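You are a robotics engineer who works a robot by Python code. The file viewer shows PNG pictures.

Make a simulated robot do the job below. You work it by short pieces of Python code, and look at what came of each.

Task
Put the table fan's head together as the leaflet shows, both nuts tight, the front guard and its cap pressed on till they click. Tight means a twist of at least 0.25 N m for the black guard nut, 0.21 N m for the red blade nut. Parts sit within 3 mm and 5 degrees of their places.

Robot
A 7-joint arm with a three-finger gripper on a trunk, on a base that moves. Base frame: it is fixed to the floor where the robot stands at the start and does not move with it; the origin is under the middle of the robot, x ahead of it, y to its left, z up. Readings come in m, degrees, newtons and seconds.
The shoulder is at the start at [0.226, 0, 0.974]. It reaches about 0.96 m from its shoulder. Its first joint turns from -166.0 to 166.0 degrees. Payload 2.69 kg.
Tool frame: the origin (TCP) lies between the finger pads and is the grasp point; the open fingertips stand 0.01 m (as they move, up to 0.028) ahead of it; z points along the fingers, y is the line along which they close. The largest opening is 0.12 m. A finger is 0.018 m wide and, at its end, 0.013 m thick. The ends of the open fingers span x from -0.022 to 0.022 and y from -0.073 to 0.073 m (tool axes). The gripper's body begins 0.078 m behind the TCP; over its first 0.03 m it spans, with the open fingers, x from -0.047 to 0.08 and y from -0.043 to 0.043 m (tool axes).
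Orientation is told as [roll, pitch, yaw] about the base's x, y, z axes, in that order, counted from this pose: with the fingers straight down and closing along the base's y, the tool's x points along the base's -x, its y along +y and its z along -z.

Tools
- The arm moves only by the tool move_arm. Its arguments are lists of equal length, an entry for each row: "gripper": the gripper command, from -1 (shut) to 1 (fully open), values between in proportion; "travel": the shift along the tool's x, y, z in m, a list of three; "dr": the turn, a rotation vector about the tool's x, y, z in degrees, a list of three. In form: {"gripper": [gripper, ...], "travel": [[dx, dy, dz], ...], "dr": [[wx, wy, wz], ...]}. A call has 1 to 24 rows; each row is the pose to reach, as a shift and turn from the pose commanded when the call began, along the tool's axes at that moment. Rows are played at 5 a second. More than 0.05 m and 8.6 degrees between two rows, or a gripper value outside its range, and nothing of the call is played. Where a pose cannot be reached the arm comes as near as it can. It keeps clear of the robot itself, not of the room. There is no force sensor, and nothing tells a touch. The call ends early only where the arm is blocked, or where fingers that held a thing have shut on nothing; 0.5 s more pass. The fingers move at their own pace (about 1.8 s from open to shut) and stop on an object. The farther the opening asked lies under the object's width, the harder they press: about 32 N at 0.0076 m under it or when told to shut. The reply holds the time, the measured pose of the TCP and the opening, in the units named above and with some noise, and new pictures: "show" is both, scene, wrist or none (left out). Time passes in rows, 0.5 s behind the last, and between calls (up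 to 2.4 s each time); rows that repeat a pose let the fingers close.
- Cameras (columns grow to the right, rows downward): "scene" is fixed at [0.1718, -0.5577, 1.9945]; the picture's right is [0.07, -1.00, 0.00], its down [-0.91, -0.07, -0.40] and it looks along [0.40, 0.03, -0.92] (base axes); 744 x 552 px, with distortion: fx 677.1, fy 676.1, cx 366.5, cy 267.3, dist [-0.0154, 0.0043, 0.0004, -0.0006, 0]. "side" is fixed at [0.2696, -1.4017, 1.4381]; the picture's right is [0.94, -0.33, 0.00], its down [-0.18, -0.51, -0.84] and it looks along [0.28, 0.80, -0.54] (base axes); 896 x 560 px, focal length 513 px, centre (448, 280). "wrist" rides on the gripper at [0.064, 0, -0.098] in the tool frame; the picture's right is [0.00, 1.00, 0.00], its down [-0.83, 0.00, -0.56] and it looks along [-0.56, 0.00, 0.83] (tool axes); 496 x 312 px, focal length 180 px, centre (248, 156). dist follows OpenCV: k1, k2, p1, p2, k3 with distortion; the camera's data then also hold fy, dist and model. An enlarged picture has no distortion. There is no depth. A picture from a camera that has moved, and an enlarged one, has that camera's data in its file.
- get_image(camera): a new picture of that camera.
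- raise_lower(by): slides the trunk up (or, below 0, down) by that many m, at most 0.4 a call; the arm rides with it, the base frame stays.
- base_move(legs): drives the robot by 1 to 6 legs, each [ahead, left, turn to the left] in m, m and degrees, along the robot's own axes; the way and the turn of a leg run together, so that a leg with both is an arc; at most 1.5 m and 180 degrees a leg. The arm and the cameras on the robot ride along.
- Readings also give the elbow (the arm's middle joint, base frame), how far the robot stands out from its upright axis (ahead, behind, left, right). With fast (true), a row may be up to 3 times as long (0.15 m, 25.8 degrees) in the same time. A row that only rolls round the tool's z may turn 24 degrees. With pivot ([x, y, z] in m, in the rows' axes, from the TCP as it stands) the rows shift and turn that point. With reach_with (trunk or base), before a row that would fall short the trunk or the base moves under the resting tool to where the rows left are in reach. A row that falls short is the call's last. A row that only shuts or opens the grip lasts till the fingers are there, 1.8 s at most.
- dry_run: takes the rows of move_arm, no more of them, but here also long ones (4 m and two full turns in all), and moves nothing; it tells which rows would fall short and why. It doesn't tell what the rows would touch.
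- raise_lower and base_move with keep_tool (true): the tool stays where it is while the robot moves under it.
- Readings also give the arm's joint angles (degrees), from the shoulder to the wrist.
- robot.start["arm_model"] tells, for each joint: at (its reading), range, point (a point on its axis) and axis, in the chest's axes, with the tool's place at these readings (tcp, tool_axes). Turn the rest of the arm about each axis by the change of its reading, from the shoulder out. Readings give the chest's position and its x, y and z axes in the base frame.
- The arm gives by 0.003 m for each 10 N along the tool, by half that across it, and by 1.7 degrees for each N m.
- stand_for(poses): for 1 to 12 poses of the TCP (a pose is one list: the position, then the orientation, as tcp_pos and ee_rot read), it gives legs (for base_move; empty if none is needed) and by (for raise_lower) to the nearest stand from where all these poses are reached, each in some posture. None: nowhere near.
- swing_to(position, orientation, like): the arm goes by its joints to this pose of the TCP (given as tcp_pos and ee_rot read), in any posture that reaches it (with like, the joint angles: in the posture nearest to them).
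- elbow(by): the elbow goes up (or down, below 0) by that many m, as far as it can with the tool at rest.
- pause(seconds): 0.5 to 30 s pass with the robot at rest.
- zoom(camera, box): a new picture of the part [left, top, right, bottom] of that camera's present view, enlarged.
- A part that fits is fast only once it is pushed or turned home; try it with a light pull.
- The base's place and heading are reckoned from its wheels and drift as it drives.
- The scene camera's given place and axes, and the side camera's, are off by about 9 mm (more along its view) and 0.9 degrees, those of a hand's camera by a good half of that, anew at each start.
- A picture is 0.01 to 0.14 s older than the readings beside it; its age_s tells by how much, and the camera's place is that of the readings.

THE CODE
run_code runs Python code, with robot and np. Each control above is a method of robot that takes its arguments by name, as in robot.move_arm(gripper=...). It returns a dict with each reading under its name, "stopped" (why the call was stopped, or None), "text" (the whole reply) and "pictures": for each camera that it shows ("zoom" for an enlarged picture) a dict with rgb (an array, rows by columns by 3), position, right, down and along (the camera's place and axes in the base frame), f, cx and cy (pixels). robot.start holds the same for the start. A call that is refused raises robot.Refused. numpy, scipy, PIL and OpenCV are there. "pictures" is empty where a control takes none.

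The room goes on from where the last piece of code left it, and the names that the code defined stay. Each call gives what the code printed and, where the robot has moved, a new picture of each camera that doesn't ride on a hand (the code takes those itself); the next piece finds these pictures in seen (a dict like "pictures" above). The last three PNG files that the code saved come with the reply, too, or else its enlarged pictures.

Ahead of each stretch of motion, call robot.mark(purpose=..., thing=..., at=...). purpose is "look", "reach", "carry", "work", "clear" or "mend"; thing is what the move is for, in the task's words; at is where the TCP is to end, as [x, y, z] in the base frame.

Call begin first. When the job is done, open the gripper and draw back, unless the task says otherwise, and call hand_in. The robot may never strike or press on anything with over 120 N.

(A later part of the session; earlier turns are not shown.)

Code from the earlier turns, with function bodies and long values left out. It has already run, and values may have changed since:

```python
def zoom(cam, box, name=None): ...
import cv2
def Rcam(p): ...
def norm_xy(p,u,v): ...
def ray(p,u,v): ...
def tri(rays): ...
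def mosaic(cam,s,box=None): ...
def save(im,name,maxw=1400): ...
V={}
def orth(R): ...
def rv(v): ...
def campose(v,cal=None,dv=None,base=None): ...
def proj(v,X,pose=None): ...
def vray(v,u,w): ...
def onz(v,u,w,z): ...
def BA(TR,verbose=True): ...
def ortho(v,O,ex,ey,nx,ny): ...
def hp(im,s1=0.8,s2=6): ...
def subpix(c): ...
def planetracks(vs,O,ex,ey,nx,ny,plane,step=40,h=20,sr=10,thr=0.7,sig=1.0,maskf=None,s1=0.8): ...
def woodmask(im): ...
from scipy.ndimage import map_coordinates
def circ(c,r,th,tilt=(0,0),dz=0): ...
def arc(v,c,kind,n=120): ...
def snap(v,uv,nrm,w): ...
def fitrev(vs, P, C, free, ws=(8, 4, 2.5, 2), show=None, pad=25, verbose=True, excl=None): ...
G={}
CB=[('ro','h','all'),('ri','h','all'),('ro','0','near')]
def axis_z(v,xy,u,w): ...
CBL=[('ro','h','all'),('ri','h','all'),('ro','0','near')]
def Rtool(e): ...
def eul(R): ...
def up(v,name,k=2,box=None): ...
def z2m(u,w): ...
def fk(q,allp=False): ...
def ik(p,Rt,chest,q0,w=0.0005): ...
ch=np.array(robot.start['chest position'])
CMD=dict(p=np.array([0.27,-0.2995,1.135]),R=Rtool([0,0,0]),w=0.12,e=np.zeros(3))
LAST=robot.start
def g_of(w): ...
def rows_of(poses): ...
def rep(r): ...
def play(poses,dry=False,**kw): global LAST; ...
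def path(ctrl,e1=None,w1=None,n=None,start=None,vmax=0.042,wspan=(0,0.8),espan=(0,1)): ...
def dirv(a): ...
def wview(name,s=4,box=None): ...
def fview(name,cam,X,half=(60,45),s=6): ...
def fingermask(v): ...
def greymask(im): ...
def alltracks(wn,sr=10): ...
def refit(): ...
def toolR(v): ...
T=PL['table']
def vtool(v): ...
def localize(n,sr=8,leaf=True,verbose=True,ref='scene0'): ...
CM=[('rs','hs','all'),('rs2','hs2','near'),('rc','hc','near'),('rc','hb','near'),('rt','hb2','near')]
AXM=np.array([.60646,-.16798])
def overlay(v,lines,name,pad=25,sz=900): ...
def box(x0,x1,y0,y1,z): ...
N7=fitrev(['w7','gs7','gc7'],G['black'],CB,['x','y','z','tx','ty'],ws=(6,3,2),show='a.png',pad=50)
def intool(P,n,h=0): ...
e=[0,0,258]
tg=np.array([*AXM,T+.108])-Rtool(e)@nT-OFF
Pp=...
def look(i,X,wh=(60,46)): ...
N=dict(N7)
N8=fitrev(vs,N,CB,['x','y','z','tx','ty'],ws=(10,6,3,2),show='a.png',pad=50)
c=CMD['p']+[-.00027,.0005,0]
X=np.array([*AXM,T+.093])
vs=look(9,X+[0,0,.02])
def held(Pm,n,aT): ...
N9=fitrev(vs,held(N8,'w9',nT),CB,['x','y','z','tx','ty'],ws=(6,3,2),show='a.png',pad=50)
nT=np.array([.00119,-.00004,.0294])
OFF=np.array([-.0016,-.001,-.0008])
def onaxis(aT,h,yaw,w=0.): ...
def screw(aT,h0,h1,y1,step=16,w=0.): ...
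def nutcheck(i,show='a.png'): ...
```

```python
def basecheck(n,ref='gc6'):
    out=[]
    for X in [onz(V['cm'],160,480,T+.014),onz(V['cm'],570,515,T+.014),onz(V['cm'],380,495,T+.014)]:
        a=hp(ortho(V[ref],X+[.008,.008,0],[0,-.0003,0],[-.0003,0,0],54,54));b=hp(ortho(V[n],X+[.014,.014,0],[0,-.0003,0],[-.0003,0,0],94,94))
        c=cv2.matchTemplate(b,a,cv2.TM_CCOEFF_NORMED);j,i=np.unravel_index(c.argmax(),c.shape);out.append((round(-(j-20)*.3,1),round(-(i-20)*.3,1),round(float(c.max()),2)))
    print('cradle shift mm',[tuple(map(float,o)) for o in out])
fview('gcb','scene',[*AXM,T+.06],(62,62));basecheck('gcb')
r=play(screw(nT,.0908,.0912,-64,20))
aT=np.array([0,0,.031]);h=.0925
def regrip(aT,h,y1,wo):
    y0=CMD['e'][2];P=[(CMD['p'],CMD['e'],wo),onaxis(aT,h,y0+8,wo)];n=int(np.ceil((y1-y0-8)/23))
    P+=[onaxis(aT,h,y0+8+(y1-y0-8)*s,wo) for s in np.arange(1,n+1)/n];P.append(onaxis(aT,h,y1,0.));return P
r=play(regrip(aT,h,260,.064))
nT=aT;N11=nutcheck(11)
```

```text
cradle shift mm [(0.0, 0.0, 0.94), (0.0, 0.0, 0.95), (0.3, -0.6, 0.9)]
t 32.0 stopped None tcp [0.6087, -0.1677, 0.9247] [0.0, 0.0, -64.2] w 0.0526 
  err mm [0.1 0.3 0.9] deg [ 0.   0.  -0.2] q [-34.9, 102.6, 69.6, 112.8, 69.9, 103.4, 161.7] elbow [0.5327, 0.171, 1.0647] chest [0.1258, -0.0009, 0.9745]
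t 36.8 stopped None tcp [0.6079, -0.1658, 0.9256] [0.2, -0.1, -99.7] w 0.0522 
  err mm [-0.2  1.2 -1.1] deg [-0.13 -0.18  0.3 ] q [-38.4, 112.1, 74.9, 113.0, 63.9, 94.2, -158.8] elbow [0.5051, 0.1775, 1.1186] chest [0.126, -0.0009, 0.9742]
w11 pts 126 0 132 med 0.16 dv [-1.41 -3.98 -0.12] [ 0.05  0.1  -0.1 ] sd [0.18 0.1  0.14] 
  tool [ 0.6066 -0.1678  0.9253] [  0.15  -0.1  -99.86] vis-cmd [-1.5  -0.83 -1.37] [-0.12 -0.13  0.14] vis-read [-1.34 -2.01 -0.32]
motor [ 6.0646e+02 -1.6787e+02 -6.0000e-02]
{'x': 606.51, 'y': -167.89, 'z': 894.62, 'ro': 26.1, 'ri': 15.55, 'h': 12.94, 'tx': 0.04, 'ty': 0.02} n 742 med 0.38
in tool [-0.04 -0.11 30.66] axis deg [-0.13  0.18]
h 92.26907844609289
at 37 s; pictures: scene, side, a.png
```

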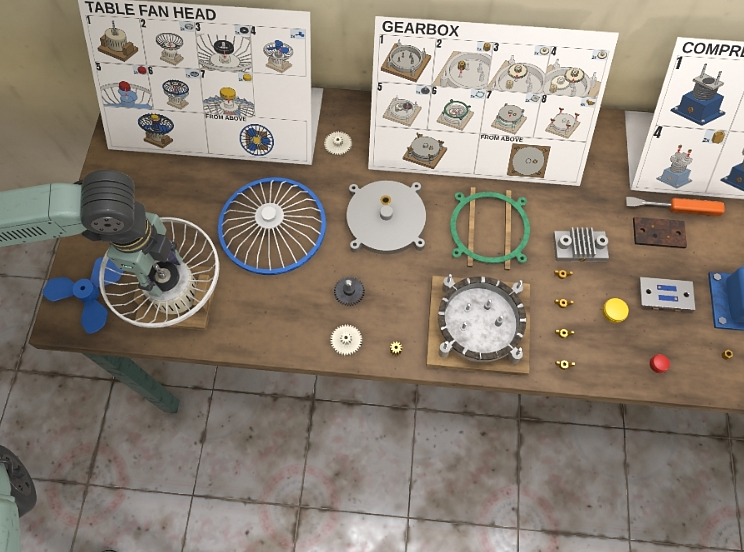

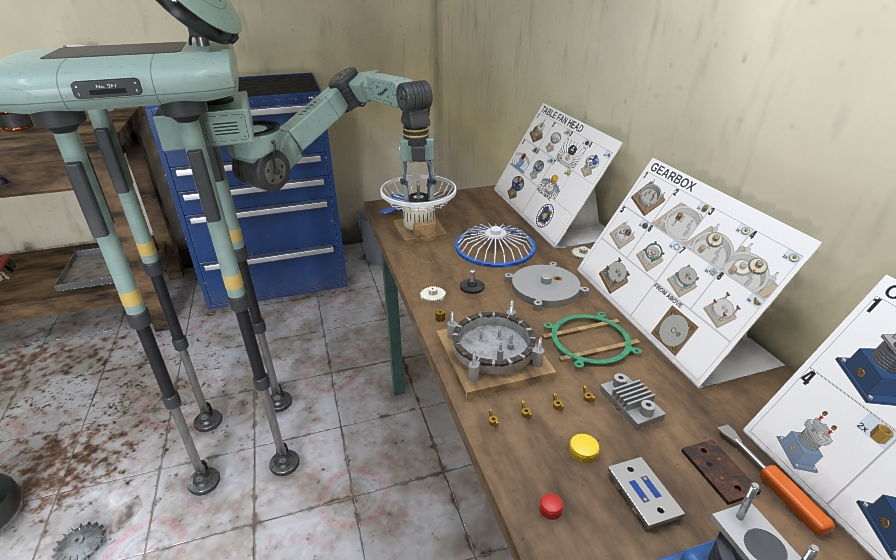

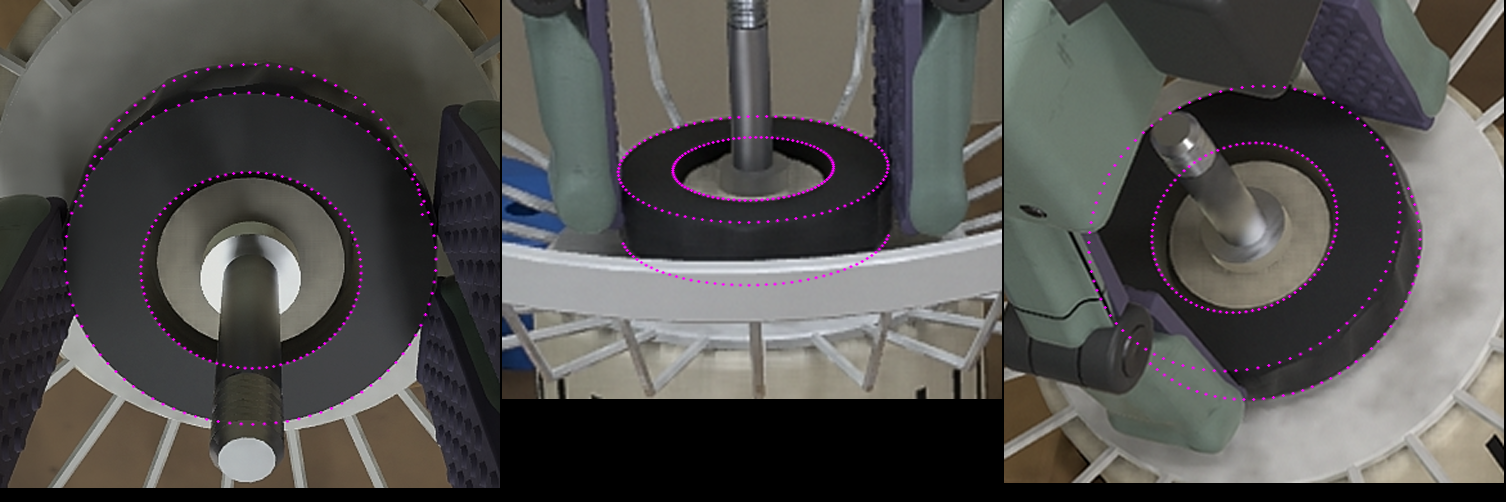

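```python
r=play(screw(aT,.0920,.0902,-66,22))
r=play(regrip(aT,.0908,262,.064))
N12=nutcheck(12)
```

```text
t 40.2 stopped None tcp [0.608, -0.1663, 0.9233] [0.3, 0.0, -66.1] w 0.0522 
  err mm [-0.1  0.7 -1.1] deg [ 0.12 -0.27 -0.1 ] q [-35.7, 104.1, 70.4, 113.2, 69.1, 101.9, 164.0] elbow [0.5274, 0.1748, 1.0722] chest [0.1261, -0.0008, 0.9739]
t 45.4 stopped None tcp [0.609, -0.166, 0.9245] [0.2, 0.0, -97.9] w 0.053 
  err mm [ 0.9  1.  -0.5] deg [-0.03 -0.2   0.1 ] q [-38.7, 113.3, 75.8, 113.2, 63.3, 92.9, -160.3] elbow [0.5009, 0.1752, 1.1236] chest [0.1263, 0.0006, 0.9747]
w12 pts 129 0 130 med 0.16 dv [-1.05 -3.91  1.15] [ 0.02 -0.04 -0.09] sd [0.22 0.12 0.17] 
  tool [ 0.6066 -0.1682  0.924 ] [  0.16  -0.1  -97.94] vis-cmd [-1.44 -1.23 -0.91] [-0.12 -0.14  0.06] vis-read [-2.38 -2.21 -0.46]
motor [ 6.0661e+02 -1.6790e+02 -2.0000e-01]
{'x': 606.62, 'y': -167.88, 'z': 892.73, 'ro': 26.1, 'ri': 15.55, 'h': 12.94, 'tx': 0.1, 'ty': -0.08} n 745 med 0.34
in tool [ 0.38 -0.13 31.31] axis deg [-0.2   0.09]
h 90.37364736454467
at 45 s; pictures: scene, side, a.png
```

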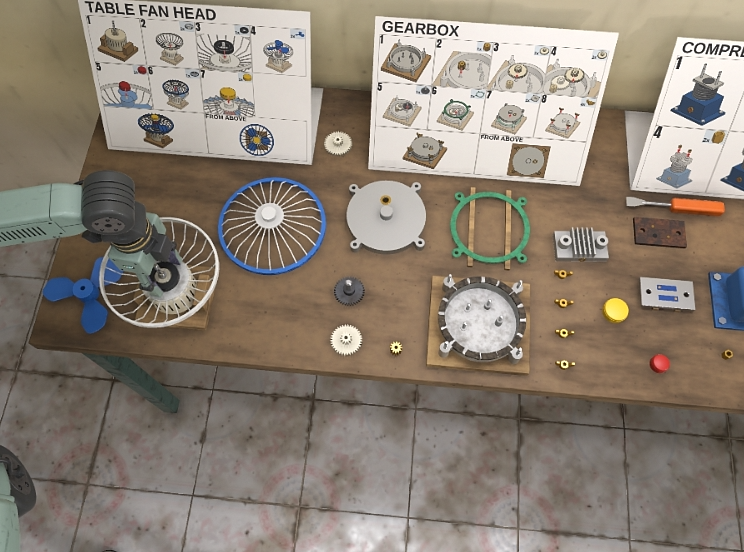

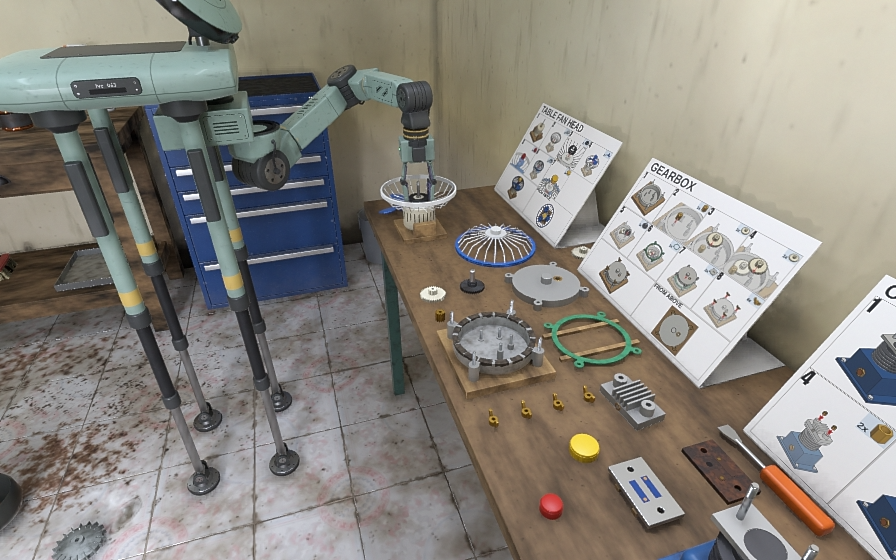

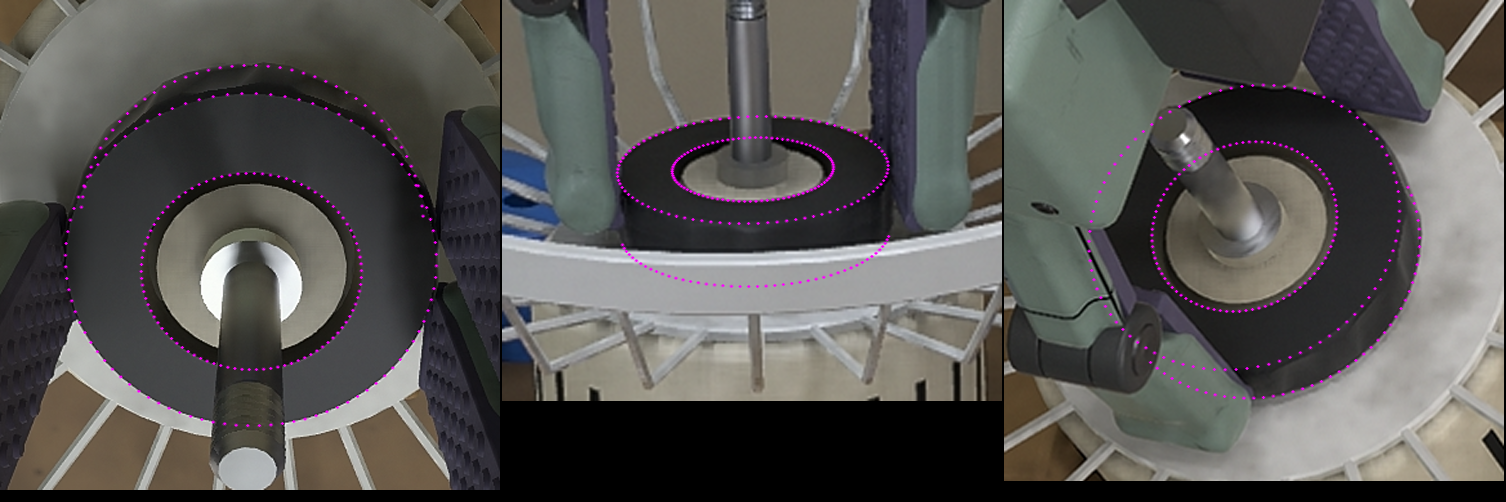

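```python
r=play(screw(aT,.0904,.0886,-66,22))
N13=nutcheck(13)
fview('gcb','scene',[*AXM,T+.06],(75,70),5);basecheck('gcb')
def guardang(n,ref='gc6'):
    th=np.radians(np.arange(0,360,.1));out=[]
    for m in(ref,n):
        v=V[m];I=cv2.cvtColor(v['rgb'],cv2.COLOR_RGB2GRAY).astype(np.float32);z=0
        for rr in(.05,.056,.062,.068):
            uv=proj(v,circ([*AXM,T+.088+(rr-.04)*.1],rr,th))-.5;s=map_coordinates(I,[uv[:,1],uv[:,0]],order=1);z+=(s*np.exp(24j*th)).sum()
        out.append(np.degrees(np.angle(z))/24)
    print('guard wire phase',np.round(out,2))
guardang('gcb')
```

```text
t 48.9 stopped None tcp [0.6085, -0.166, 0.9231] [0.3, 0.0, -66.1] w 0.053 
  err mm [0.4 1.  0.3] deg [ 0.12 -0.27 -0.1 ] q [-34.7, 101.5, 68.9, 113.1, 70.8, 104.4, 163.1] elbow [0.5321, 0.1731, 1.0576] chest [0.1261, -0.0009, 0.9735]
w13 pts 70 0 78 med 0.11 dv [ 1.46 -2.76 -0.5 ] [ 0.1  -0.01 -0.04] sd [0.15 0.11 0.18] 
  tool [ 0.6069 -0.1679  0.9223] [  0.17  -0.   -66.14] vis-cmd [-1.16 -0.96 -0.5 ] [ 0.07 -0.16 -0.14] vis-read [-1.6  -1.94 -0.85]
motor [ 6.0671e+02 -1.6767e+02 -2.1000e-01]
{'x': 606.74, 'y': -167.75, 'z': 890.78, 'ro': 26.1, 'ri': 15.55, 'h': 12.94, 'tx': -0.04, 'ty': -0.05} n 674 med 0.45
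in tool [ 0.23 -0.16 31.47] axis deg [0.05 0.14]
h 88.42862246308647
cradle shift mm [(0.0, 0.0, 0.94), (0.0, 0.0, 0.97), (0.0, 0.0, 0.89)]
guard wire phase [-0.9  -0.88]
at 49 s; pictures: scene, side, a.png
```

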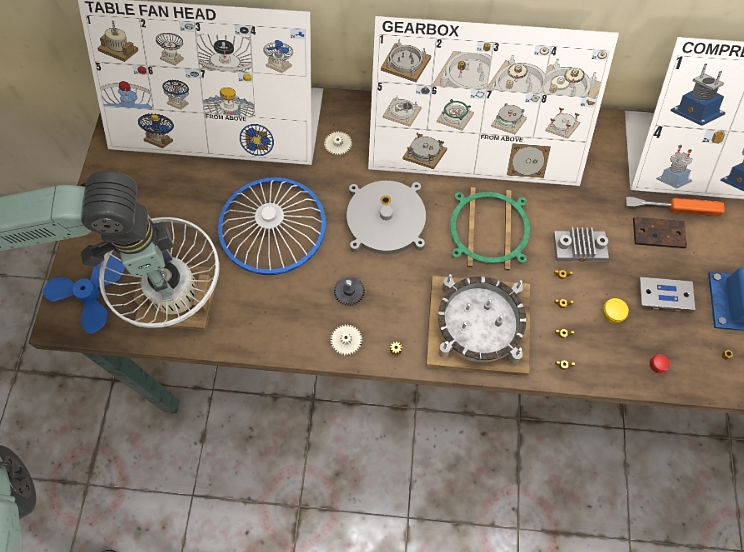

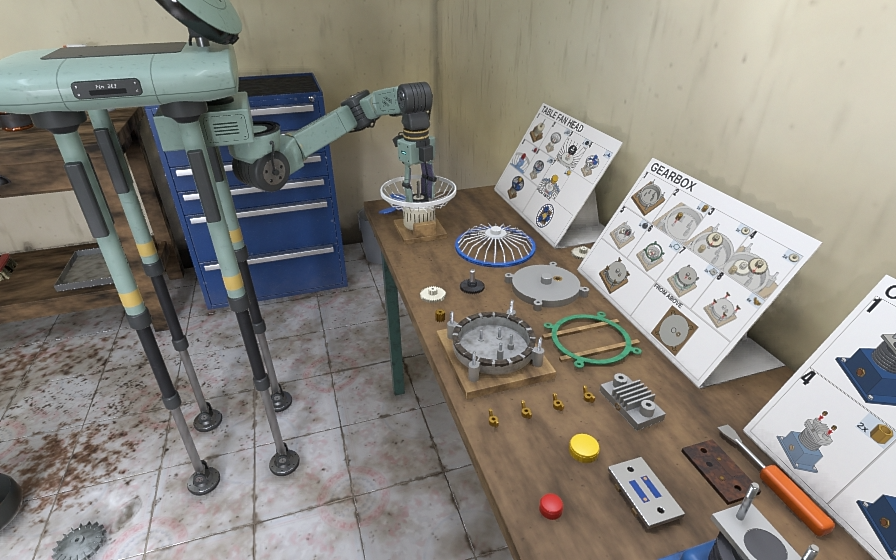

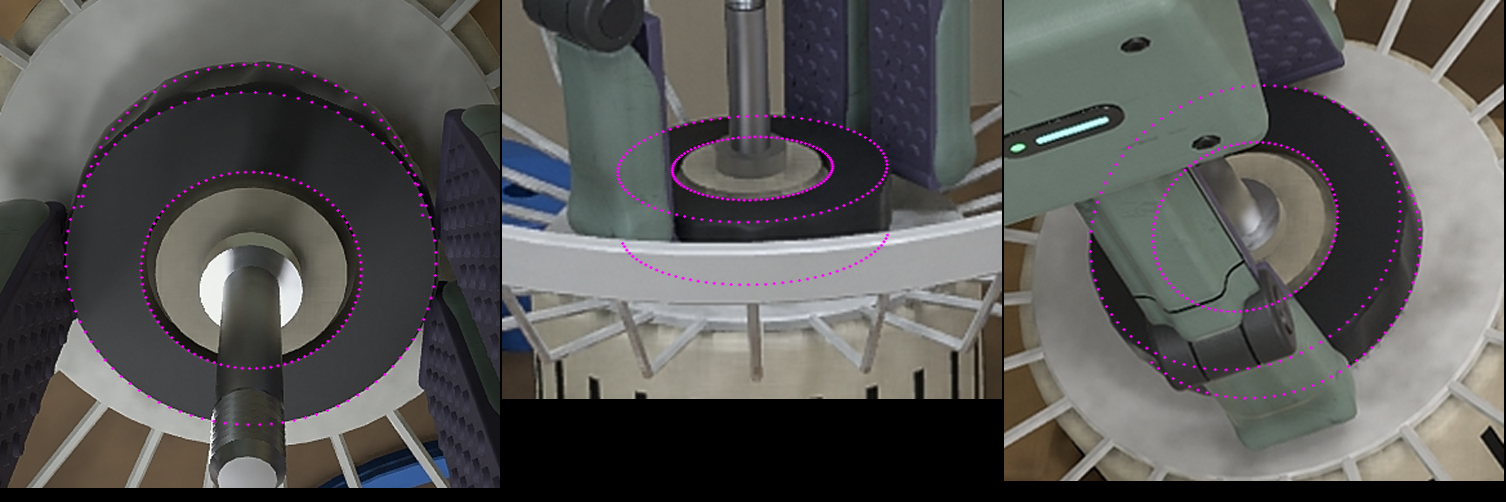

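```python
Pp=regrip(aT,.0886,125,.064);Pp[-1]=(Pp[-1][0],Pp[-1][1],.0498)
Pp+=[onaxis(aT,.0884-.0003*s,125-100*s,.0498) for s in (.2,.4,.6,.78,.92,1)]
r=play(Pp)
N14=nutcheck(14)
fview('gcb','scene',[*AXM,T+.06],(75,70),5);basecheck('gcb');guardang('gcb')
```

```text
t 53.7 stopped None tcp [0.6094, -0.1667, 0.921] [0.0, -0.3, 25.2] w 0.0534 
  err mm [ 1.3  0.3 -1.3] deg [ 0.13 -0.27  0.2 ] q [-36.0, 104.7, 71.0, 113.2, 68.9, 101.0, 73.2] elbow [0.5251, 0.1752, 1.0806] chest [0.1264, -0.001, 0.9739]
w14 pts 22 0 37 med 0.2 dv [0.13 0.18 1.71] [-0.09  0.11 -0.02] sd [0.21 0.2  0.25] 
  tool [ 0.6073 -0.1674  0.9219] [ 0.05 -0.3  25.17] vis-cmd [-0.75 -0.42 -0.4 ] [ 0.17 -0.25  0.17] vis-read [-2.09 -0.7   0.86]
motor [ 6.0634e+02 -1.6799e+02  4.5000e-01]
{'x': 606.49, 'y': -167.96, 'z': 890.54, 'ro': 26.1, 'ri': 15.55, 'h': 12.94, 'tx': 0.04, 'ty': 0.01} n 698 med 0.39
in tool [ 1.15 -0.18 31.31] axis deg [-0.3   0.02]
h 88.18925630922314
cradle shift mm [(0.0, 0.0, 0.95), (0.0, 0.0, 0.97), (0.0, 0.0, 0.89)]
guard wire phase [-0.9  -0.91]
at 54 s; pictures: scene, side, a.png
```

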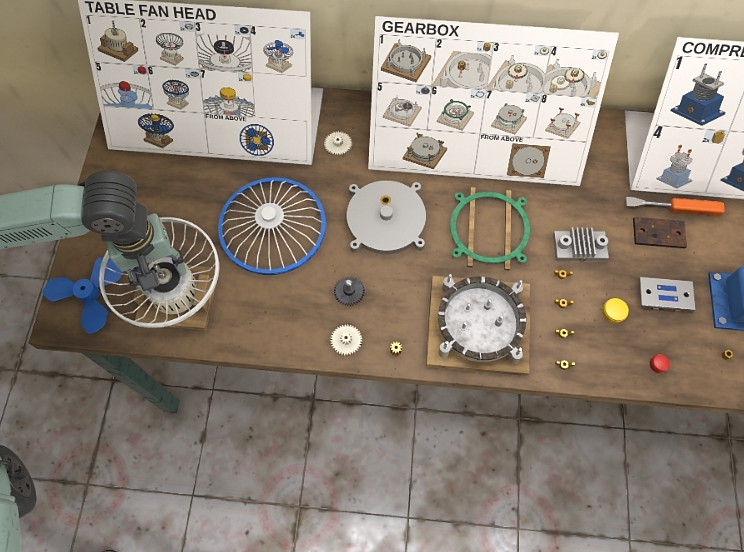

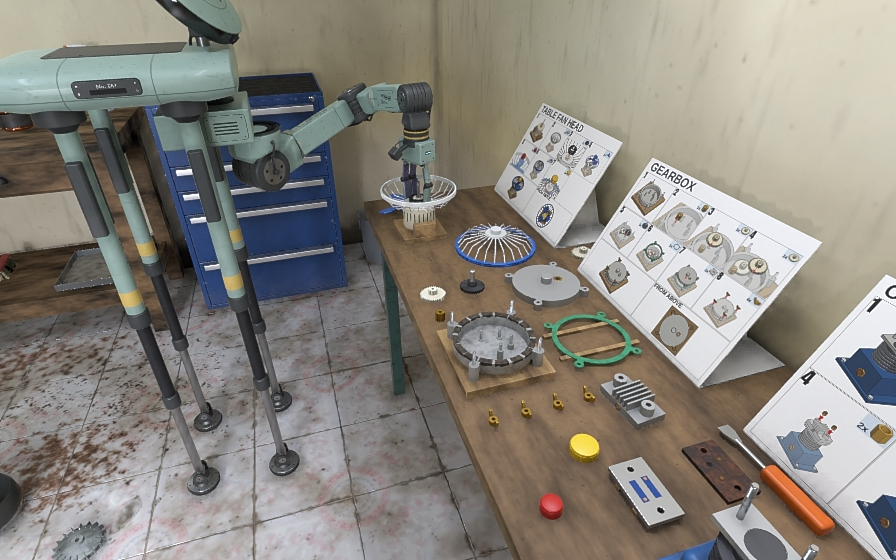

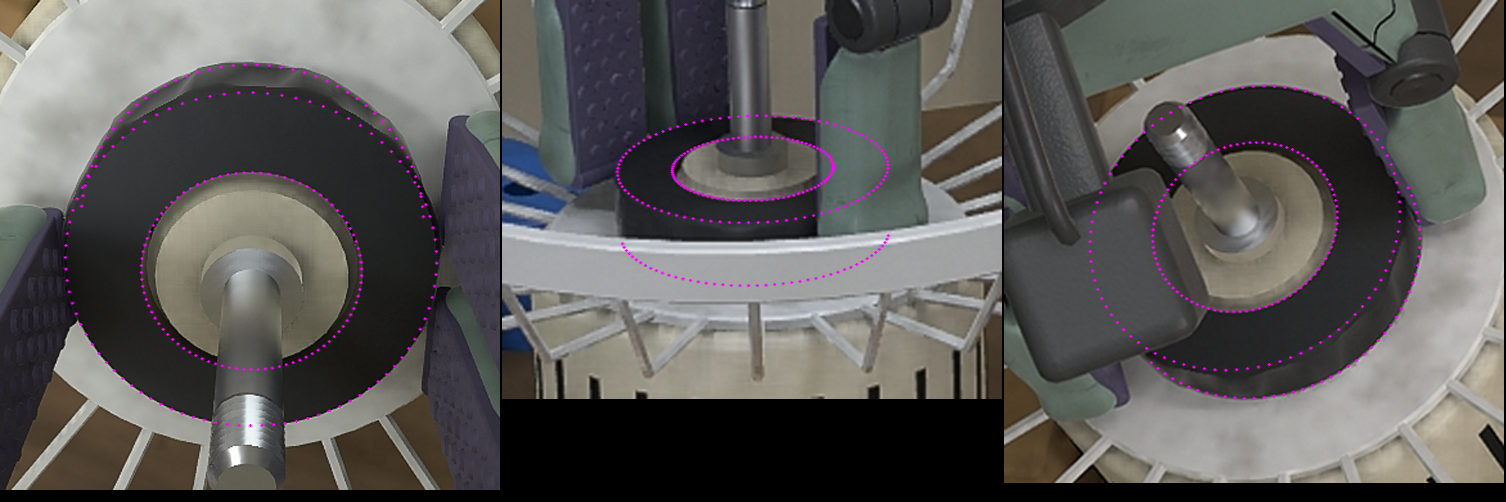

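```python
r=play([onaxis(aT,.0881,y,.0498) for y in (21.5,18,15)])
N15=nutcheck(15,None)
fview('gcb','scene',[*AXM,T+.06],(75,70),5);basecheck('gcb');guardang('gcb')
def crop(n,box,gam=.6): 
    im=V[n]['rgb'][box[1]:box[3],box[0]:box[2]];return (255*(im/255.)**gam).astype(np.uint8)
bx=[760,390,1200,720]
up(np.vstack([np.hstack([crop('w12',bx),crop('w13',bx)]),np.hstack([crop('w14',bx),crop('w15',bx)])]),'a.png',1.7)
```

```text
t 54.6 stopped None tcp [0.6082, -0.1671, 0.9207] [0.0, -0.2, 15.2] w 0.0529 
  err mm [ 0.1 -0.1 -1.6] deg [ 0.05 -0.19  0.2 ] q [-35.6, 103.4, 70.2, 113.3, 69.5, 102.2, 82.5] elbow [0.529, 0.174, 1.0687] chest [0.1261, -0.0009, 0.9739]
w15 pts 37 0 39 med 0.18 dv [ 0.1  -0.02  0.27] [ 0.01  0.03 -0.01] sd [0.22 0.33 0.2 ] 
  tool [ 0.6062 -0.1683  0.9213] [ 0.03 -0.24 15.27] vis-cmd [-1.89 -1.3  -0.94] [ 0.09 -0.23  0.27] vis-read [-2.03 -1.18  0.61]
motor [ 6.0632e+02 -1.6838e+02 -2.5000e-01]
{'x': 606.04, 'y': -168.38, 'z': 890.61, 'ro': 26.1, 'ri': 15.55, 'h': 12.94, 'tx': -0.16, 'ty': 0.67} n 644 med 0.61
in tool [ 0.29 -0.07 30.7 ] axis deg [-0.93  0.01]
h 88.25637534109754
cradle shift mm [(0.0, 0.0, 0.94), (0.0, 0.0, 0.97), (0.0, 0.0, 0.89)]
guard wire phase [-0.9  -0.87]
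at 55 s; pictures: scene, side, a.png
```

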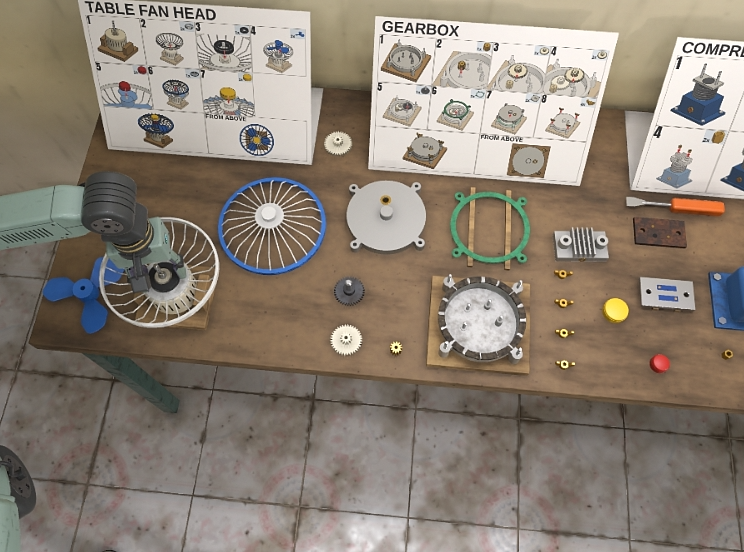

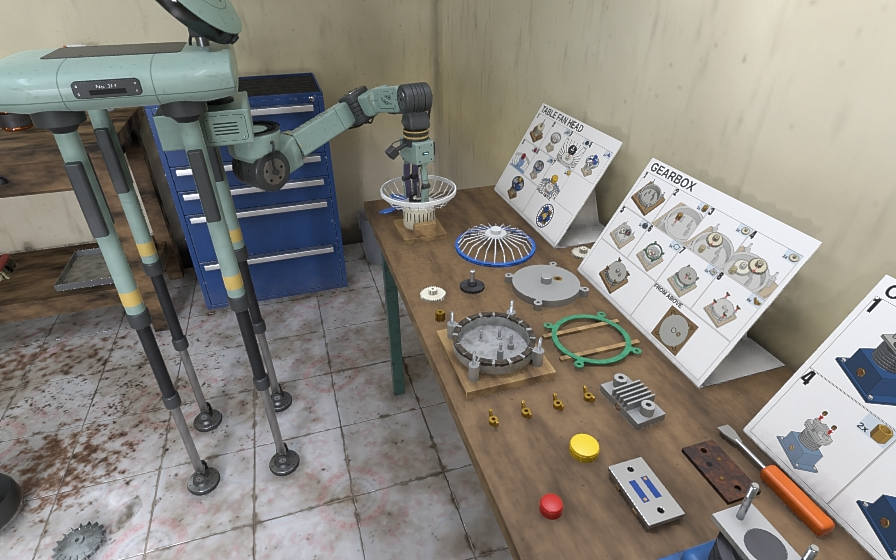

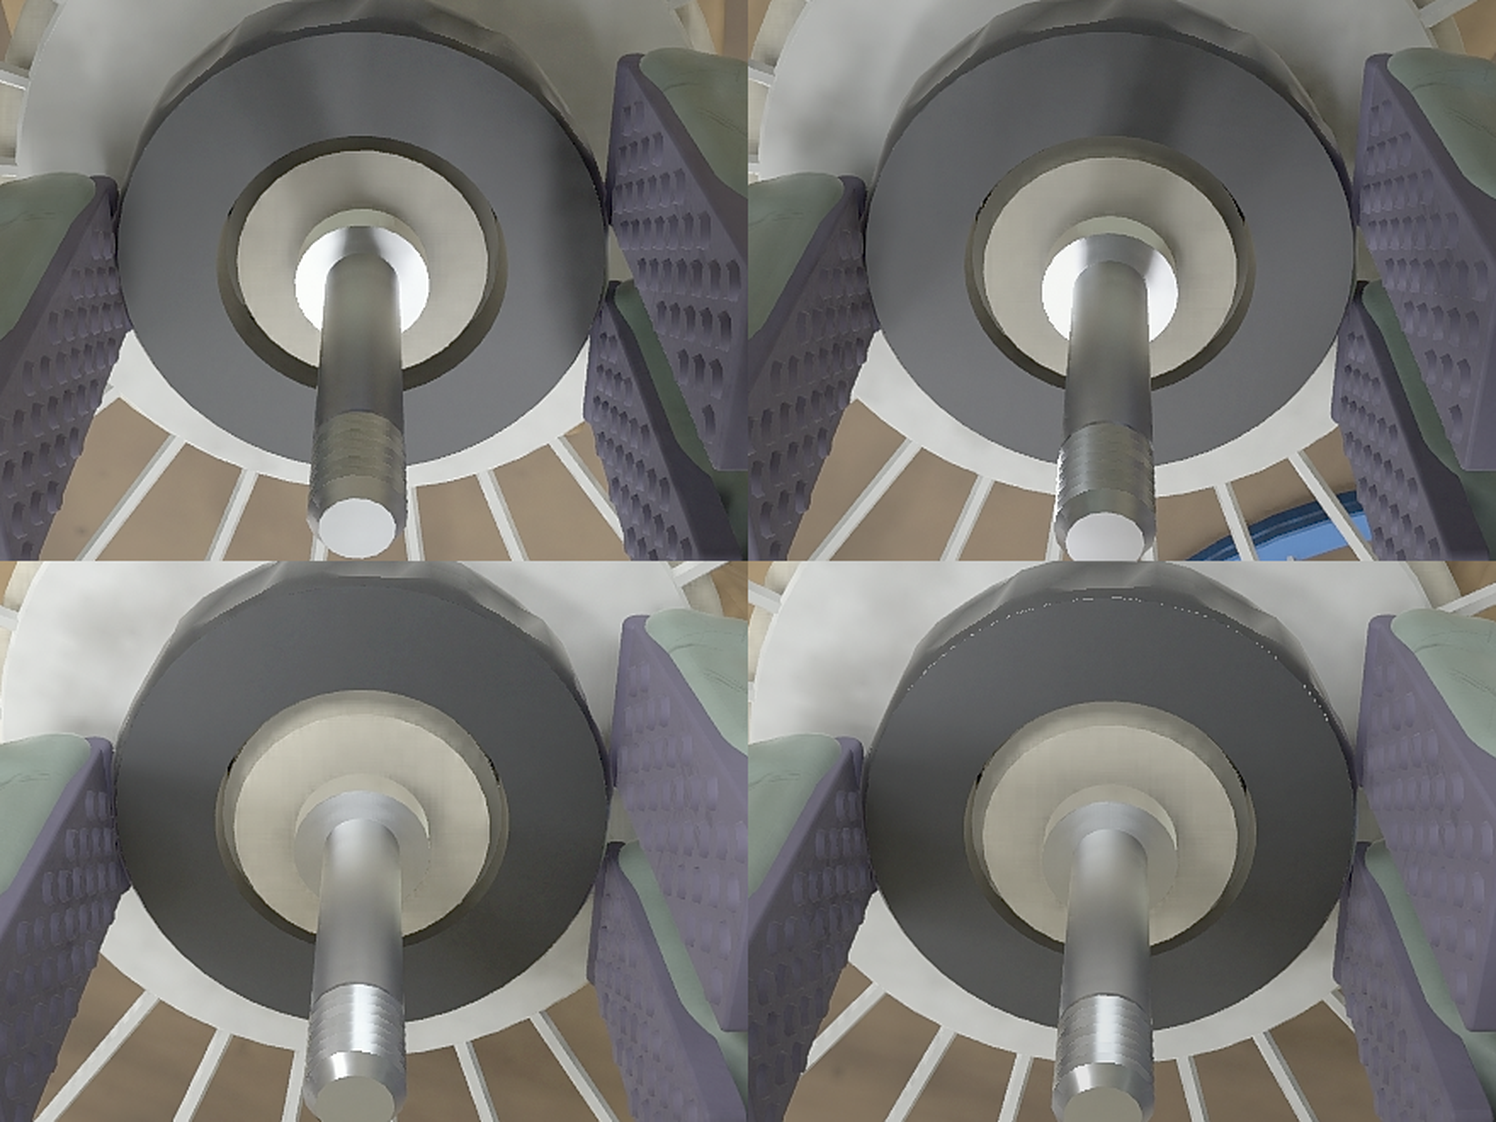

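```python
def unwrap(n,c,r,h0,h1,a0,a1,k=12,gam=.5):
    v=V[n];th=np.radians(np.arange(a0,a1,1/k));hs=np.linspace(h1,h0,110)
    X=np.stack([c[0]+r*np.cos(th)[None]+0*hs[:,None],c[1]+r*np.sin(th)[None]+0*hs[:,None],c[2]+hs[:,None]+0*th[None]],-1)
    uv=(proj(v,X)-.5).astype(np.float32);im=cv2.remap(v['rgb'],uv[...,0],uv[...,1],cv2.INTER_CUBIC);im=(255*(im/255.)**gam).astype(np.uint8)
    for a in range(int(np.ceil(a0/10)*10),int(a1),10): cv2.line(im,(int((a-a0)*k),0),(int((a-a0)*k),10),(255,0,0),1);cv2.putText(im,str(a),(int((a-a0)*k)+2,10),0,.35,(255,0,0))
    return im
cN=lambda N:[N['x'],N['y'],N['z']]
N15=fitrev(['w15'],dict(N15,tx=0,ty=0),CB[:2],['x','y'],ws=(4,2))
save(np.vstack([unwrap('w14',cN(N14),.0265,-.005,.018,140,260),unwrap('w15',cN(N15),.0265,-.005,.018,140,260)]+[unwrap(n,[*AXM,T+.0882],.0265,-.003,.016,175,295) for n in('gc13','gc14','gc15','gs13','gs14','gs15')]),'a.png',1600)
```

```text
{'x': 606.12, 'y': -168.39, 'z': 890.61, 'ro': 26.1, 'ri': 15.55, 'h': 12.94, 'tx': 0.0, 'ty': 0.0} n 223 med 0.38
at 55 s; pictures: a.png
```

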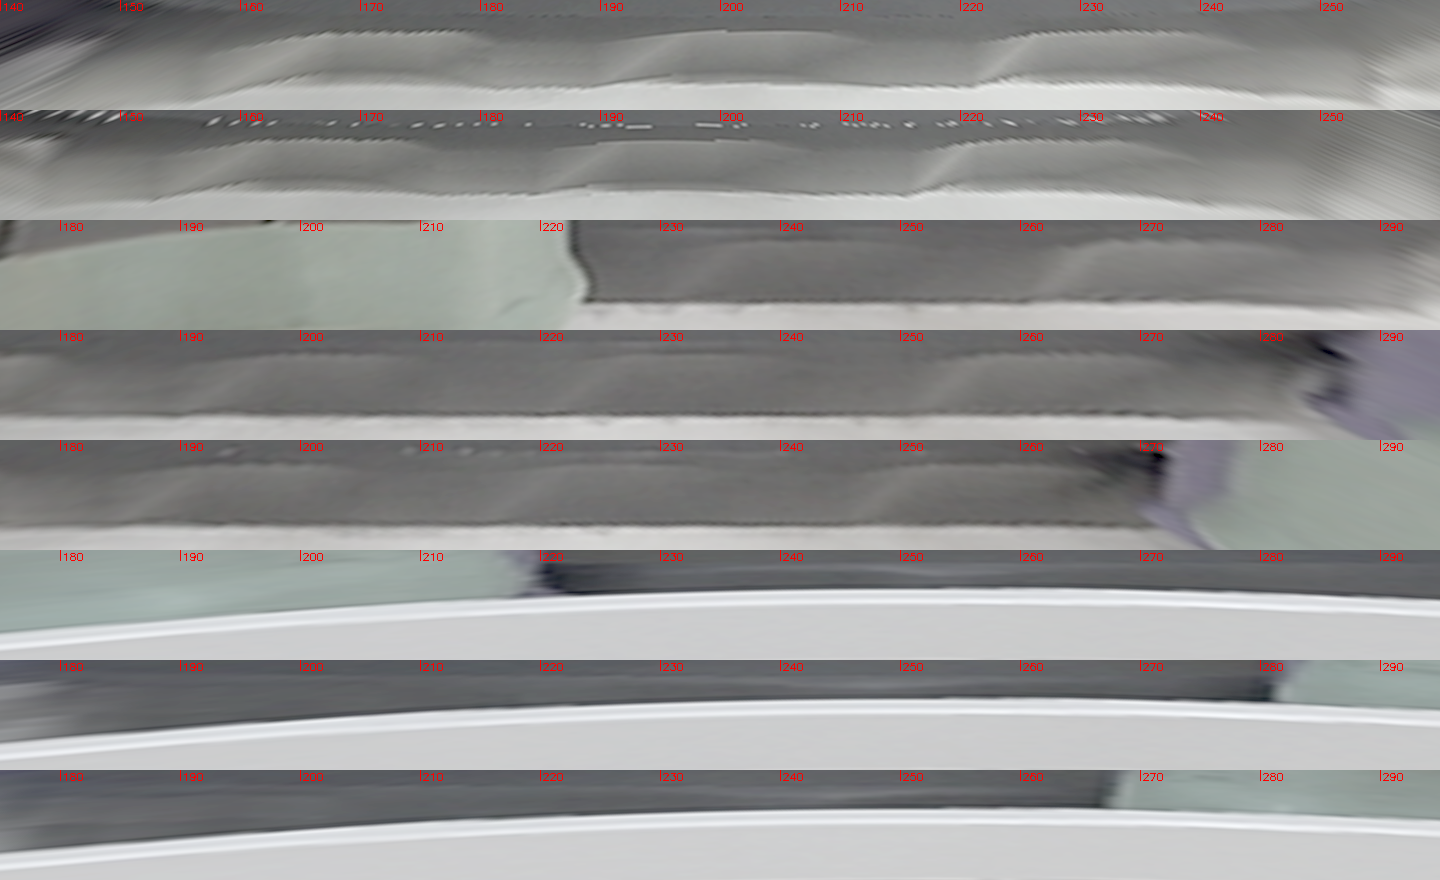

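```python
r=play([onaxis(aT,.0881,y,0) for y in (15,11,7,3)])
N16=nutcheck(16,None)
fview('gcb','scene',[*AXM,T+.06],(75,70),5);basecheck('gcb');guardang('gcb')
save(np.vstack([unwrap(n,[*AXM,T+.0882],.0265,-.003,.016,160,280) for n in('gc14','gc15','gc16')]),'a.png',1600)
```

```text
t 56.0 stopped None tcp [0.6083, -0.1671, 0.9207] [0.0, 0.0, 4.0] w 0.0524 
  err mm [ 0.2 -0.1 -1.6] deg [0. 0. 1.] q [-36.2, 105.4, 71.4, 113.1, 68.2, 100.3, 94.5] elbow [0.5245, 0.176, 1.0802] chest [0.1261, -0.0007, 0.9733]
w16 pts 58 0 66 med 0.18 dv [ 0.23 -0.43  1.18] [-0.04  0.03  0.07] sd [0.14 0.21 0.12] 
  tool [ 0.6062 -0.1682  0.9213] [ 0.08 -0.13  4.05] vis-cmd [-1.84 -1.23 -0.95] [ 0.09 -0.13  1.05] vis-read [-2.08 -1.11  0.61]
motor [ 6.063e+02 -1.683e+02 -2.300e-01]
{'x': 606.02, 'y': -168.27, 'z': 890.61, 'ro': 26.1, 'ri': 15.55, 'h': 12.94, 'tx': -0.3, 'ty': 0.66} n 632 med 0.58
in tool [ 0.27 -0.09 30.7 ] axis deg [-0.81  0.33]
h 88.25614112844804
cradle shift mm [(0.0, 0.0, 0.94), (0.0, 0.0, 0.97), (0.0, 0.0, 0.89)]
guard wire phase [-0.9  -0.86]
at 56 s; pictures: scene, side, a.png
```

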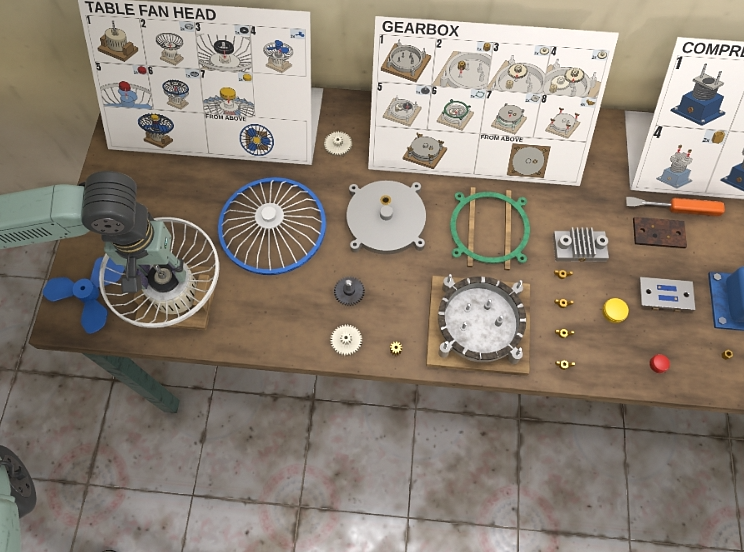

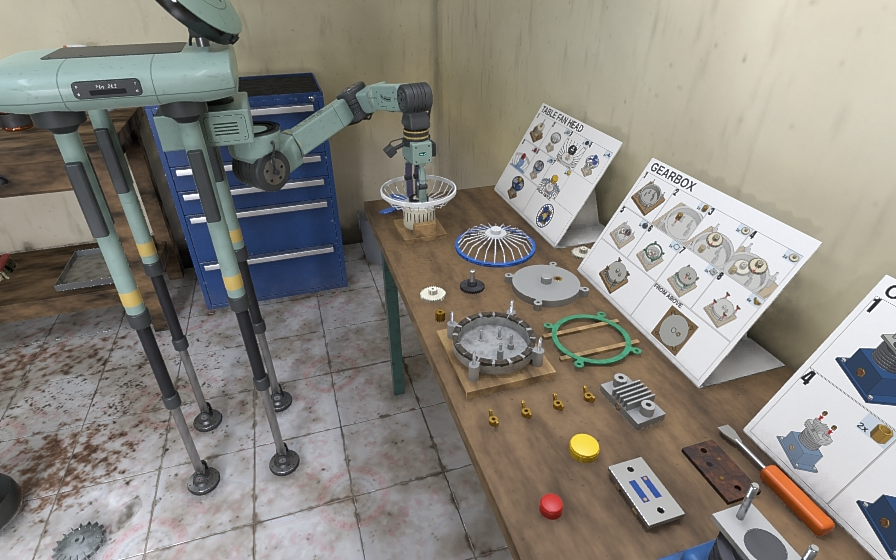

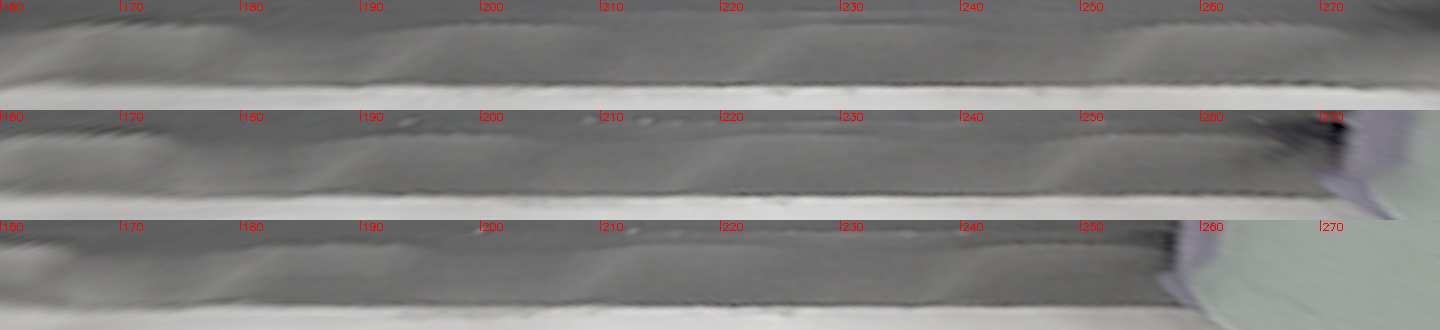

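```python
fview('bc','scene',[.6,0,T+.015],(56,50));
G['blade']=fitrev(['sm','bc'],dict(G['blade'],z=T,x=.6003,y=.0005),CBL,['x','y','ro','ri','h'],ws=(4,2,2))
B=G['blade'];c=np.array([B['x'],B['y'],T])
im=ortho(V['bc'],c+[.1,.1,.014],[0,-.00025,0],[-.00025,0,0],800,800);save(im,'a.png')
v=V['sm'];th=np.linspace(0,2*np.pi,100)
overlay(v,[(circ(c+[0,0,h],.019,arc(v,c,'near')),col) for h,col in[(.01,(255,0,0)),(.015,(255,255,0)),(.02,(0,255,0))]],'b.png',pad=70)
v=V['w5'];overlay(v,[(circ(c+[0,0,h],.019,arc(v,c,'near')),col) for h,col in[(.01,(255,0,0)),(.015,(255,255,0)),(.02,(0,255,0))]],'c.png',pad=120)
```

```text
{'x': 600.73, 'y': 0.59, 'z': 802.35, 'ro': 18.84, 'ri': 4.3, 'h': 29.87, 'tx': 0.0, 'ty': 0.0} n 529 med 0.27
at 56 s; pictures: a.png, b.png, c.png
```

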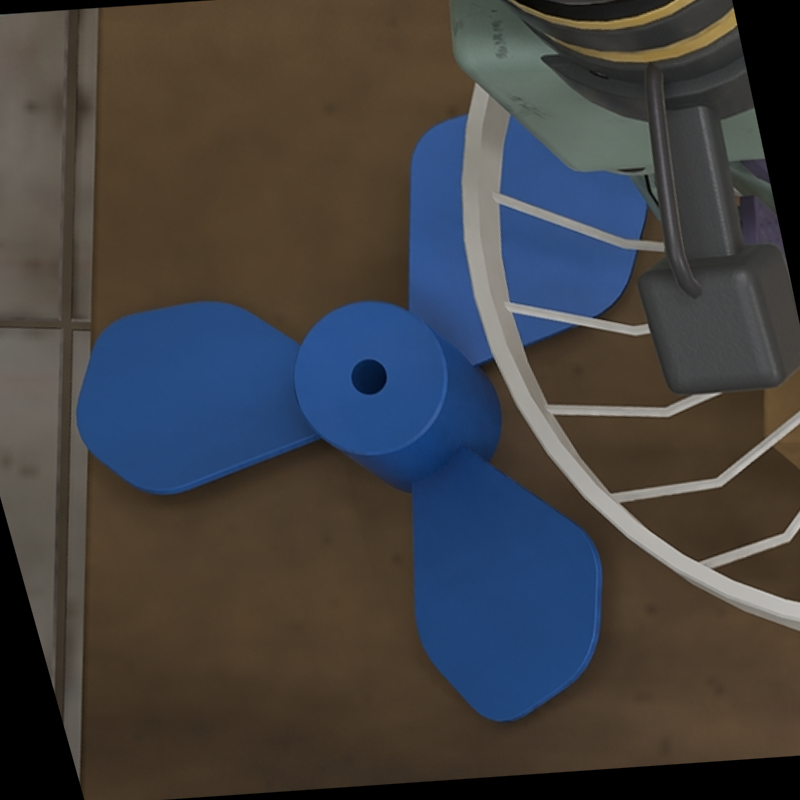

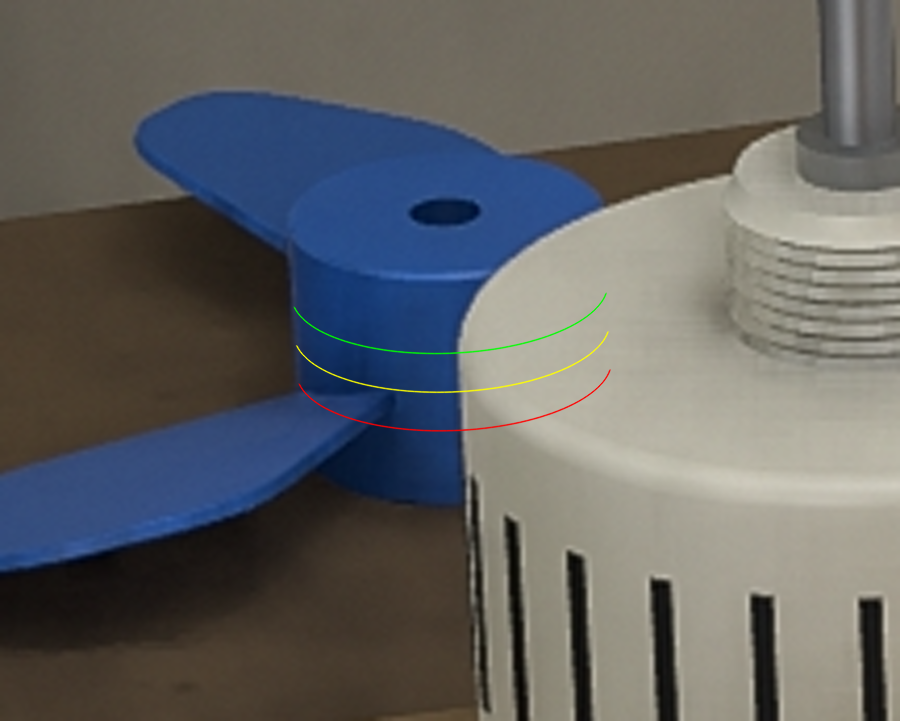

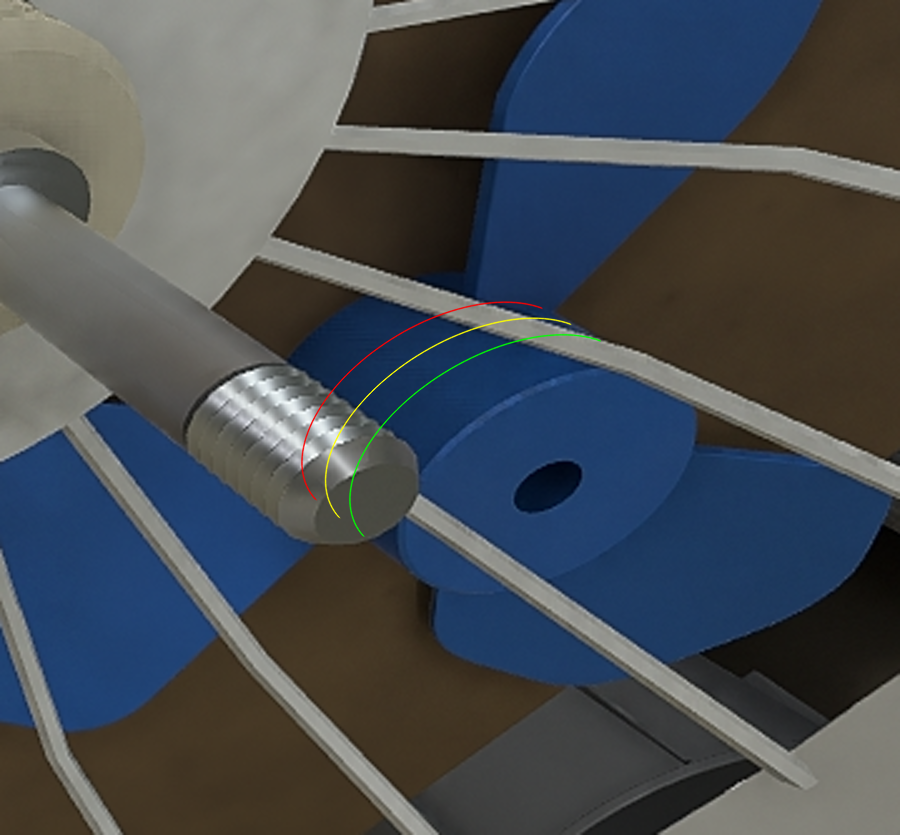

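```python
c=CMD['p'].copy();e=CMD['e'].copy();OFF=np.array([-.0016,-.001,-.0008])
bg=np.array([B['x'],B['y'],T+.0185+.0275])-OFF
Pa=[(c,e,.066),(c+[0,0,.015],e,.066),(c+[0,0,.045],e+[0,0,6],.066)]
Pb=path([c+[0,0,.085],c+[0,.06,.09],[bg[0],bg[1]+.004,1.0],bg+[0,0,.09],bg+[0,0,.028]],[0,0,178],.054,start=Pa[-1],n=16,espan=(0,.75),wspan=(.2,.8))
for p,ee,w in Pb: print(((p-[*AXM,T+.0275])*1e3).round(),ee[2].round(),round(w,3))
r=play(Pa+Pb,dry=True)
q,_=ik(bg,Rtool([0,0,178]),ch,np.array(LAST['joint angles'])+[0,0,0,0,0,0,-150]);print(q.round(1),fk(q,True)[3]+ch)
```

```text
[  2.   1. 144.] 14.0 0.066
[  2.   4. 158.] 24.0 0.066
[  2.  17. 176.] 40.0 0.066
[  2.  40. 180.] 58.0 0.066
[  1.  64. 180.] 75.0 0.064
[  0.  88. 179.] 93.0 0.063
[ -1. 112. 177.] 110.0 0.061
[ -2. 136. 173.] 128.0 0.059
[ -3. 158. 165.] 145.0 0.058
[ -4. 171. 146.] 163.0 0.056
[ -4. 171. 122.] 178.0 0.055
[ -4. 170.  98.] 178.0 0.054
[ -4. 170.  76.] 178.0 0.054
[ -4. 170.  61.] 178.0 0.054
[ -4. 170.  51.] 178.0 0.054
[ -4. 170.  47.] 178.0 0.054
19 rows every row is in reach
[-64.2  97.8  75.6 125.5  75.2  97.  -61.2] [0.41158198 0.30426877 1.0317526 ]
at 56 s; pictures: scene, side
```

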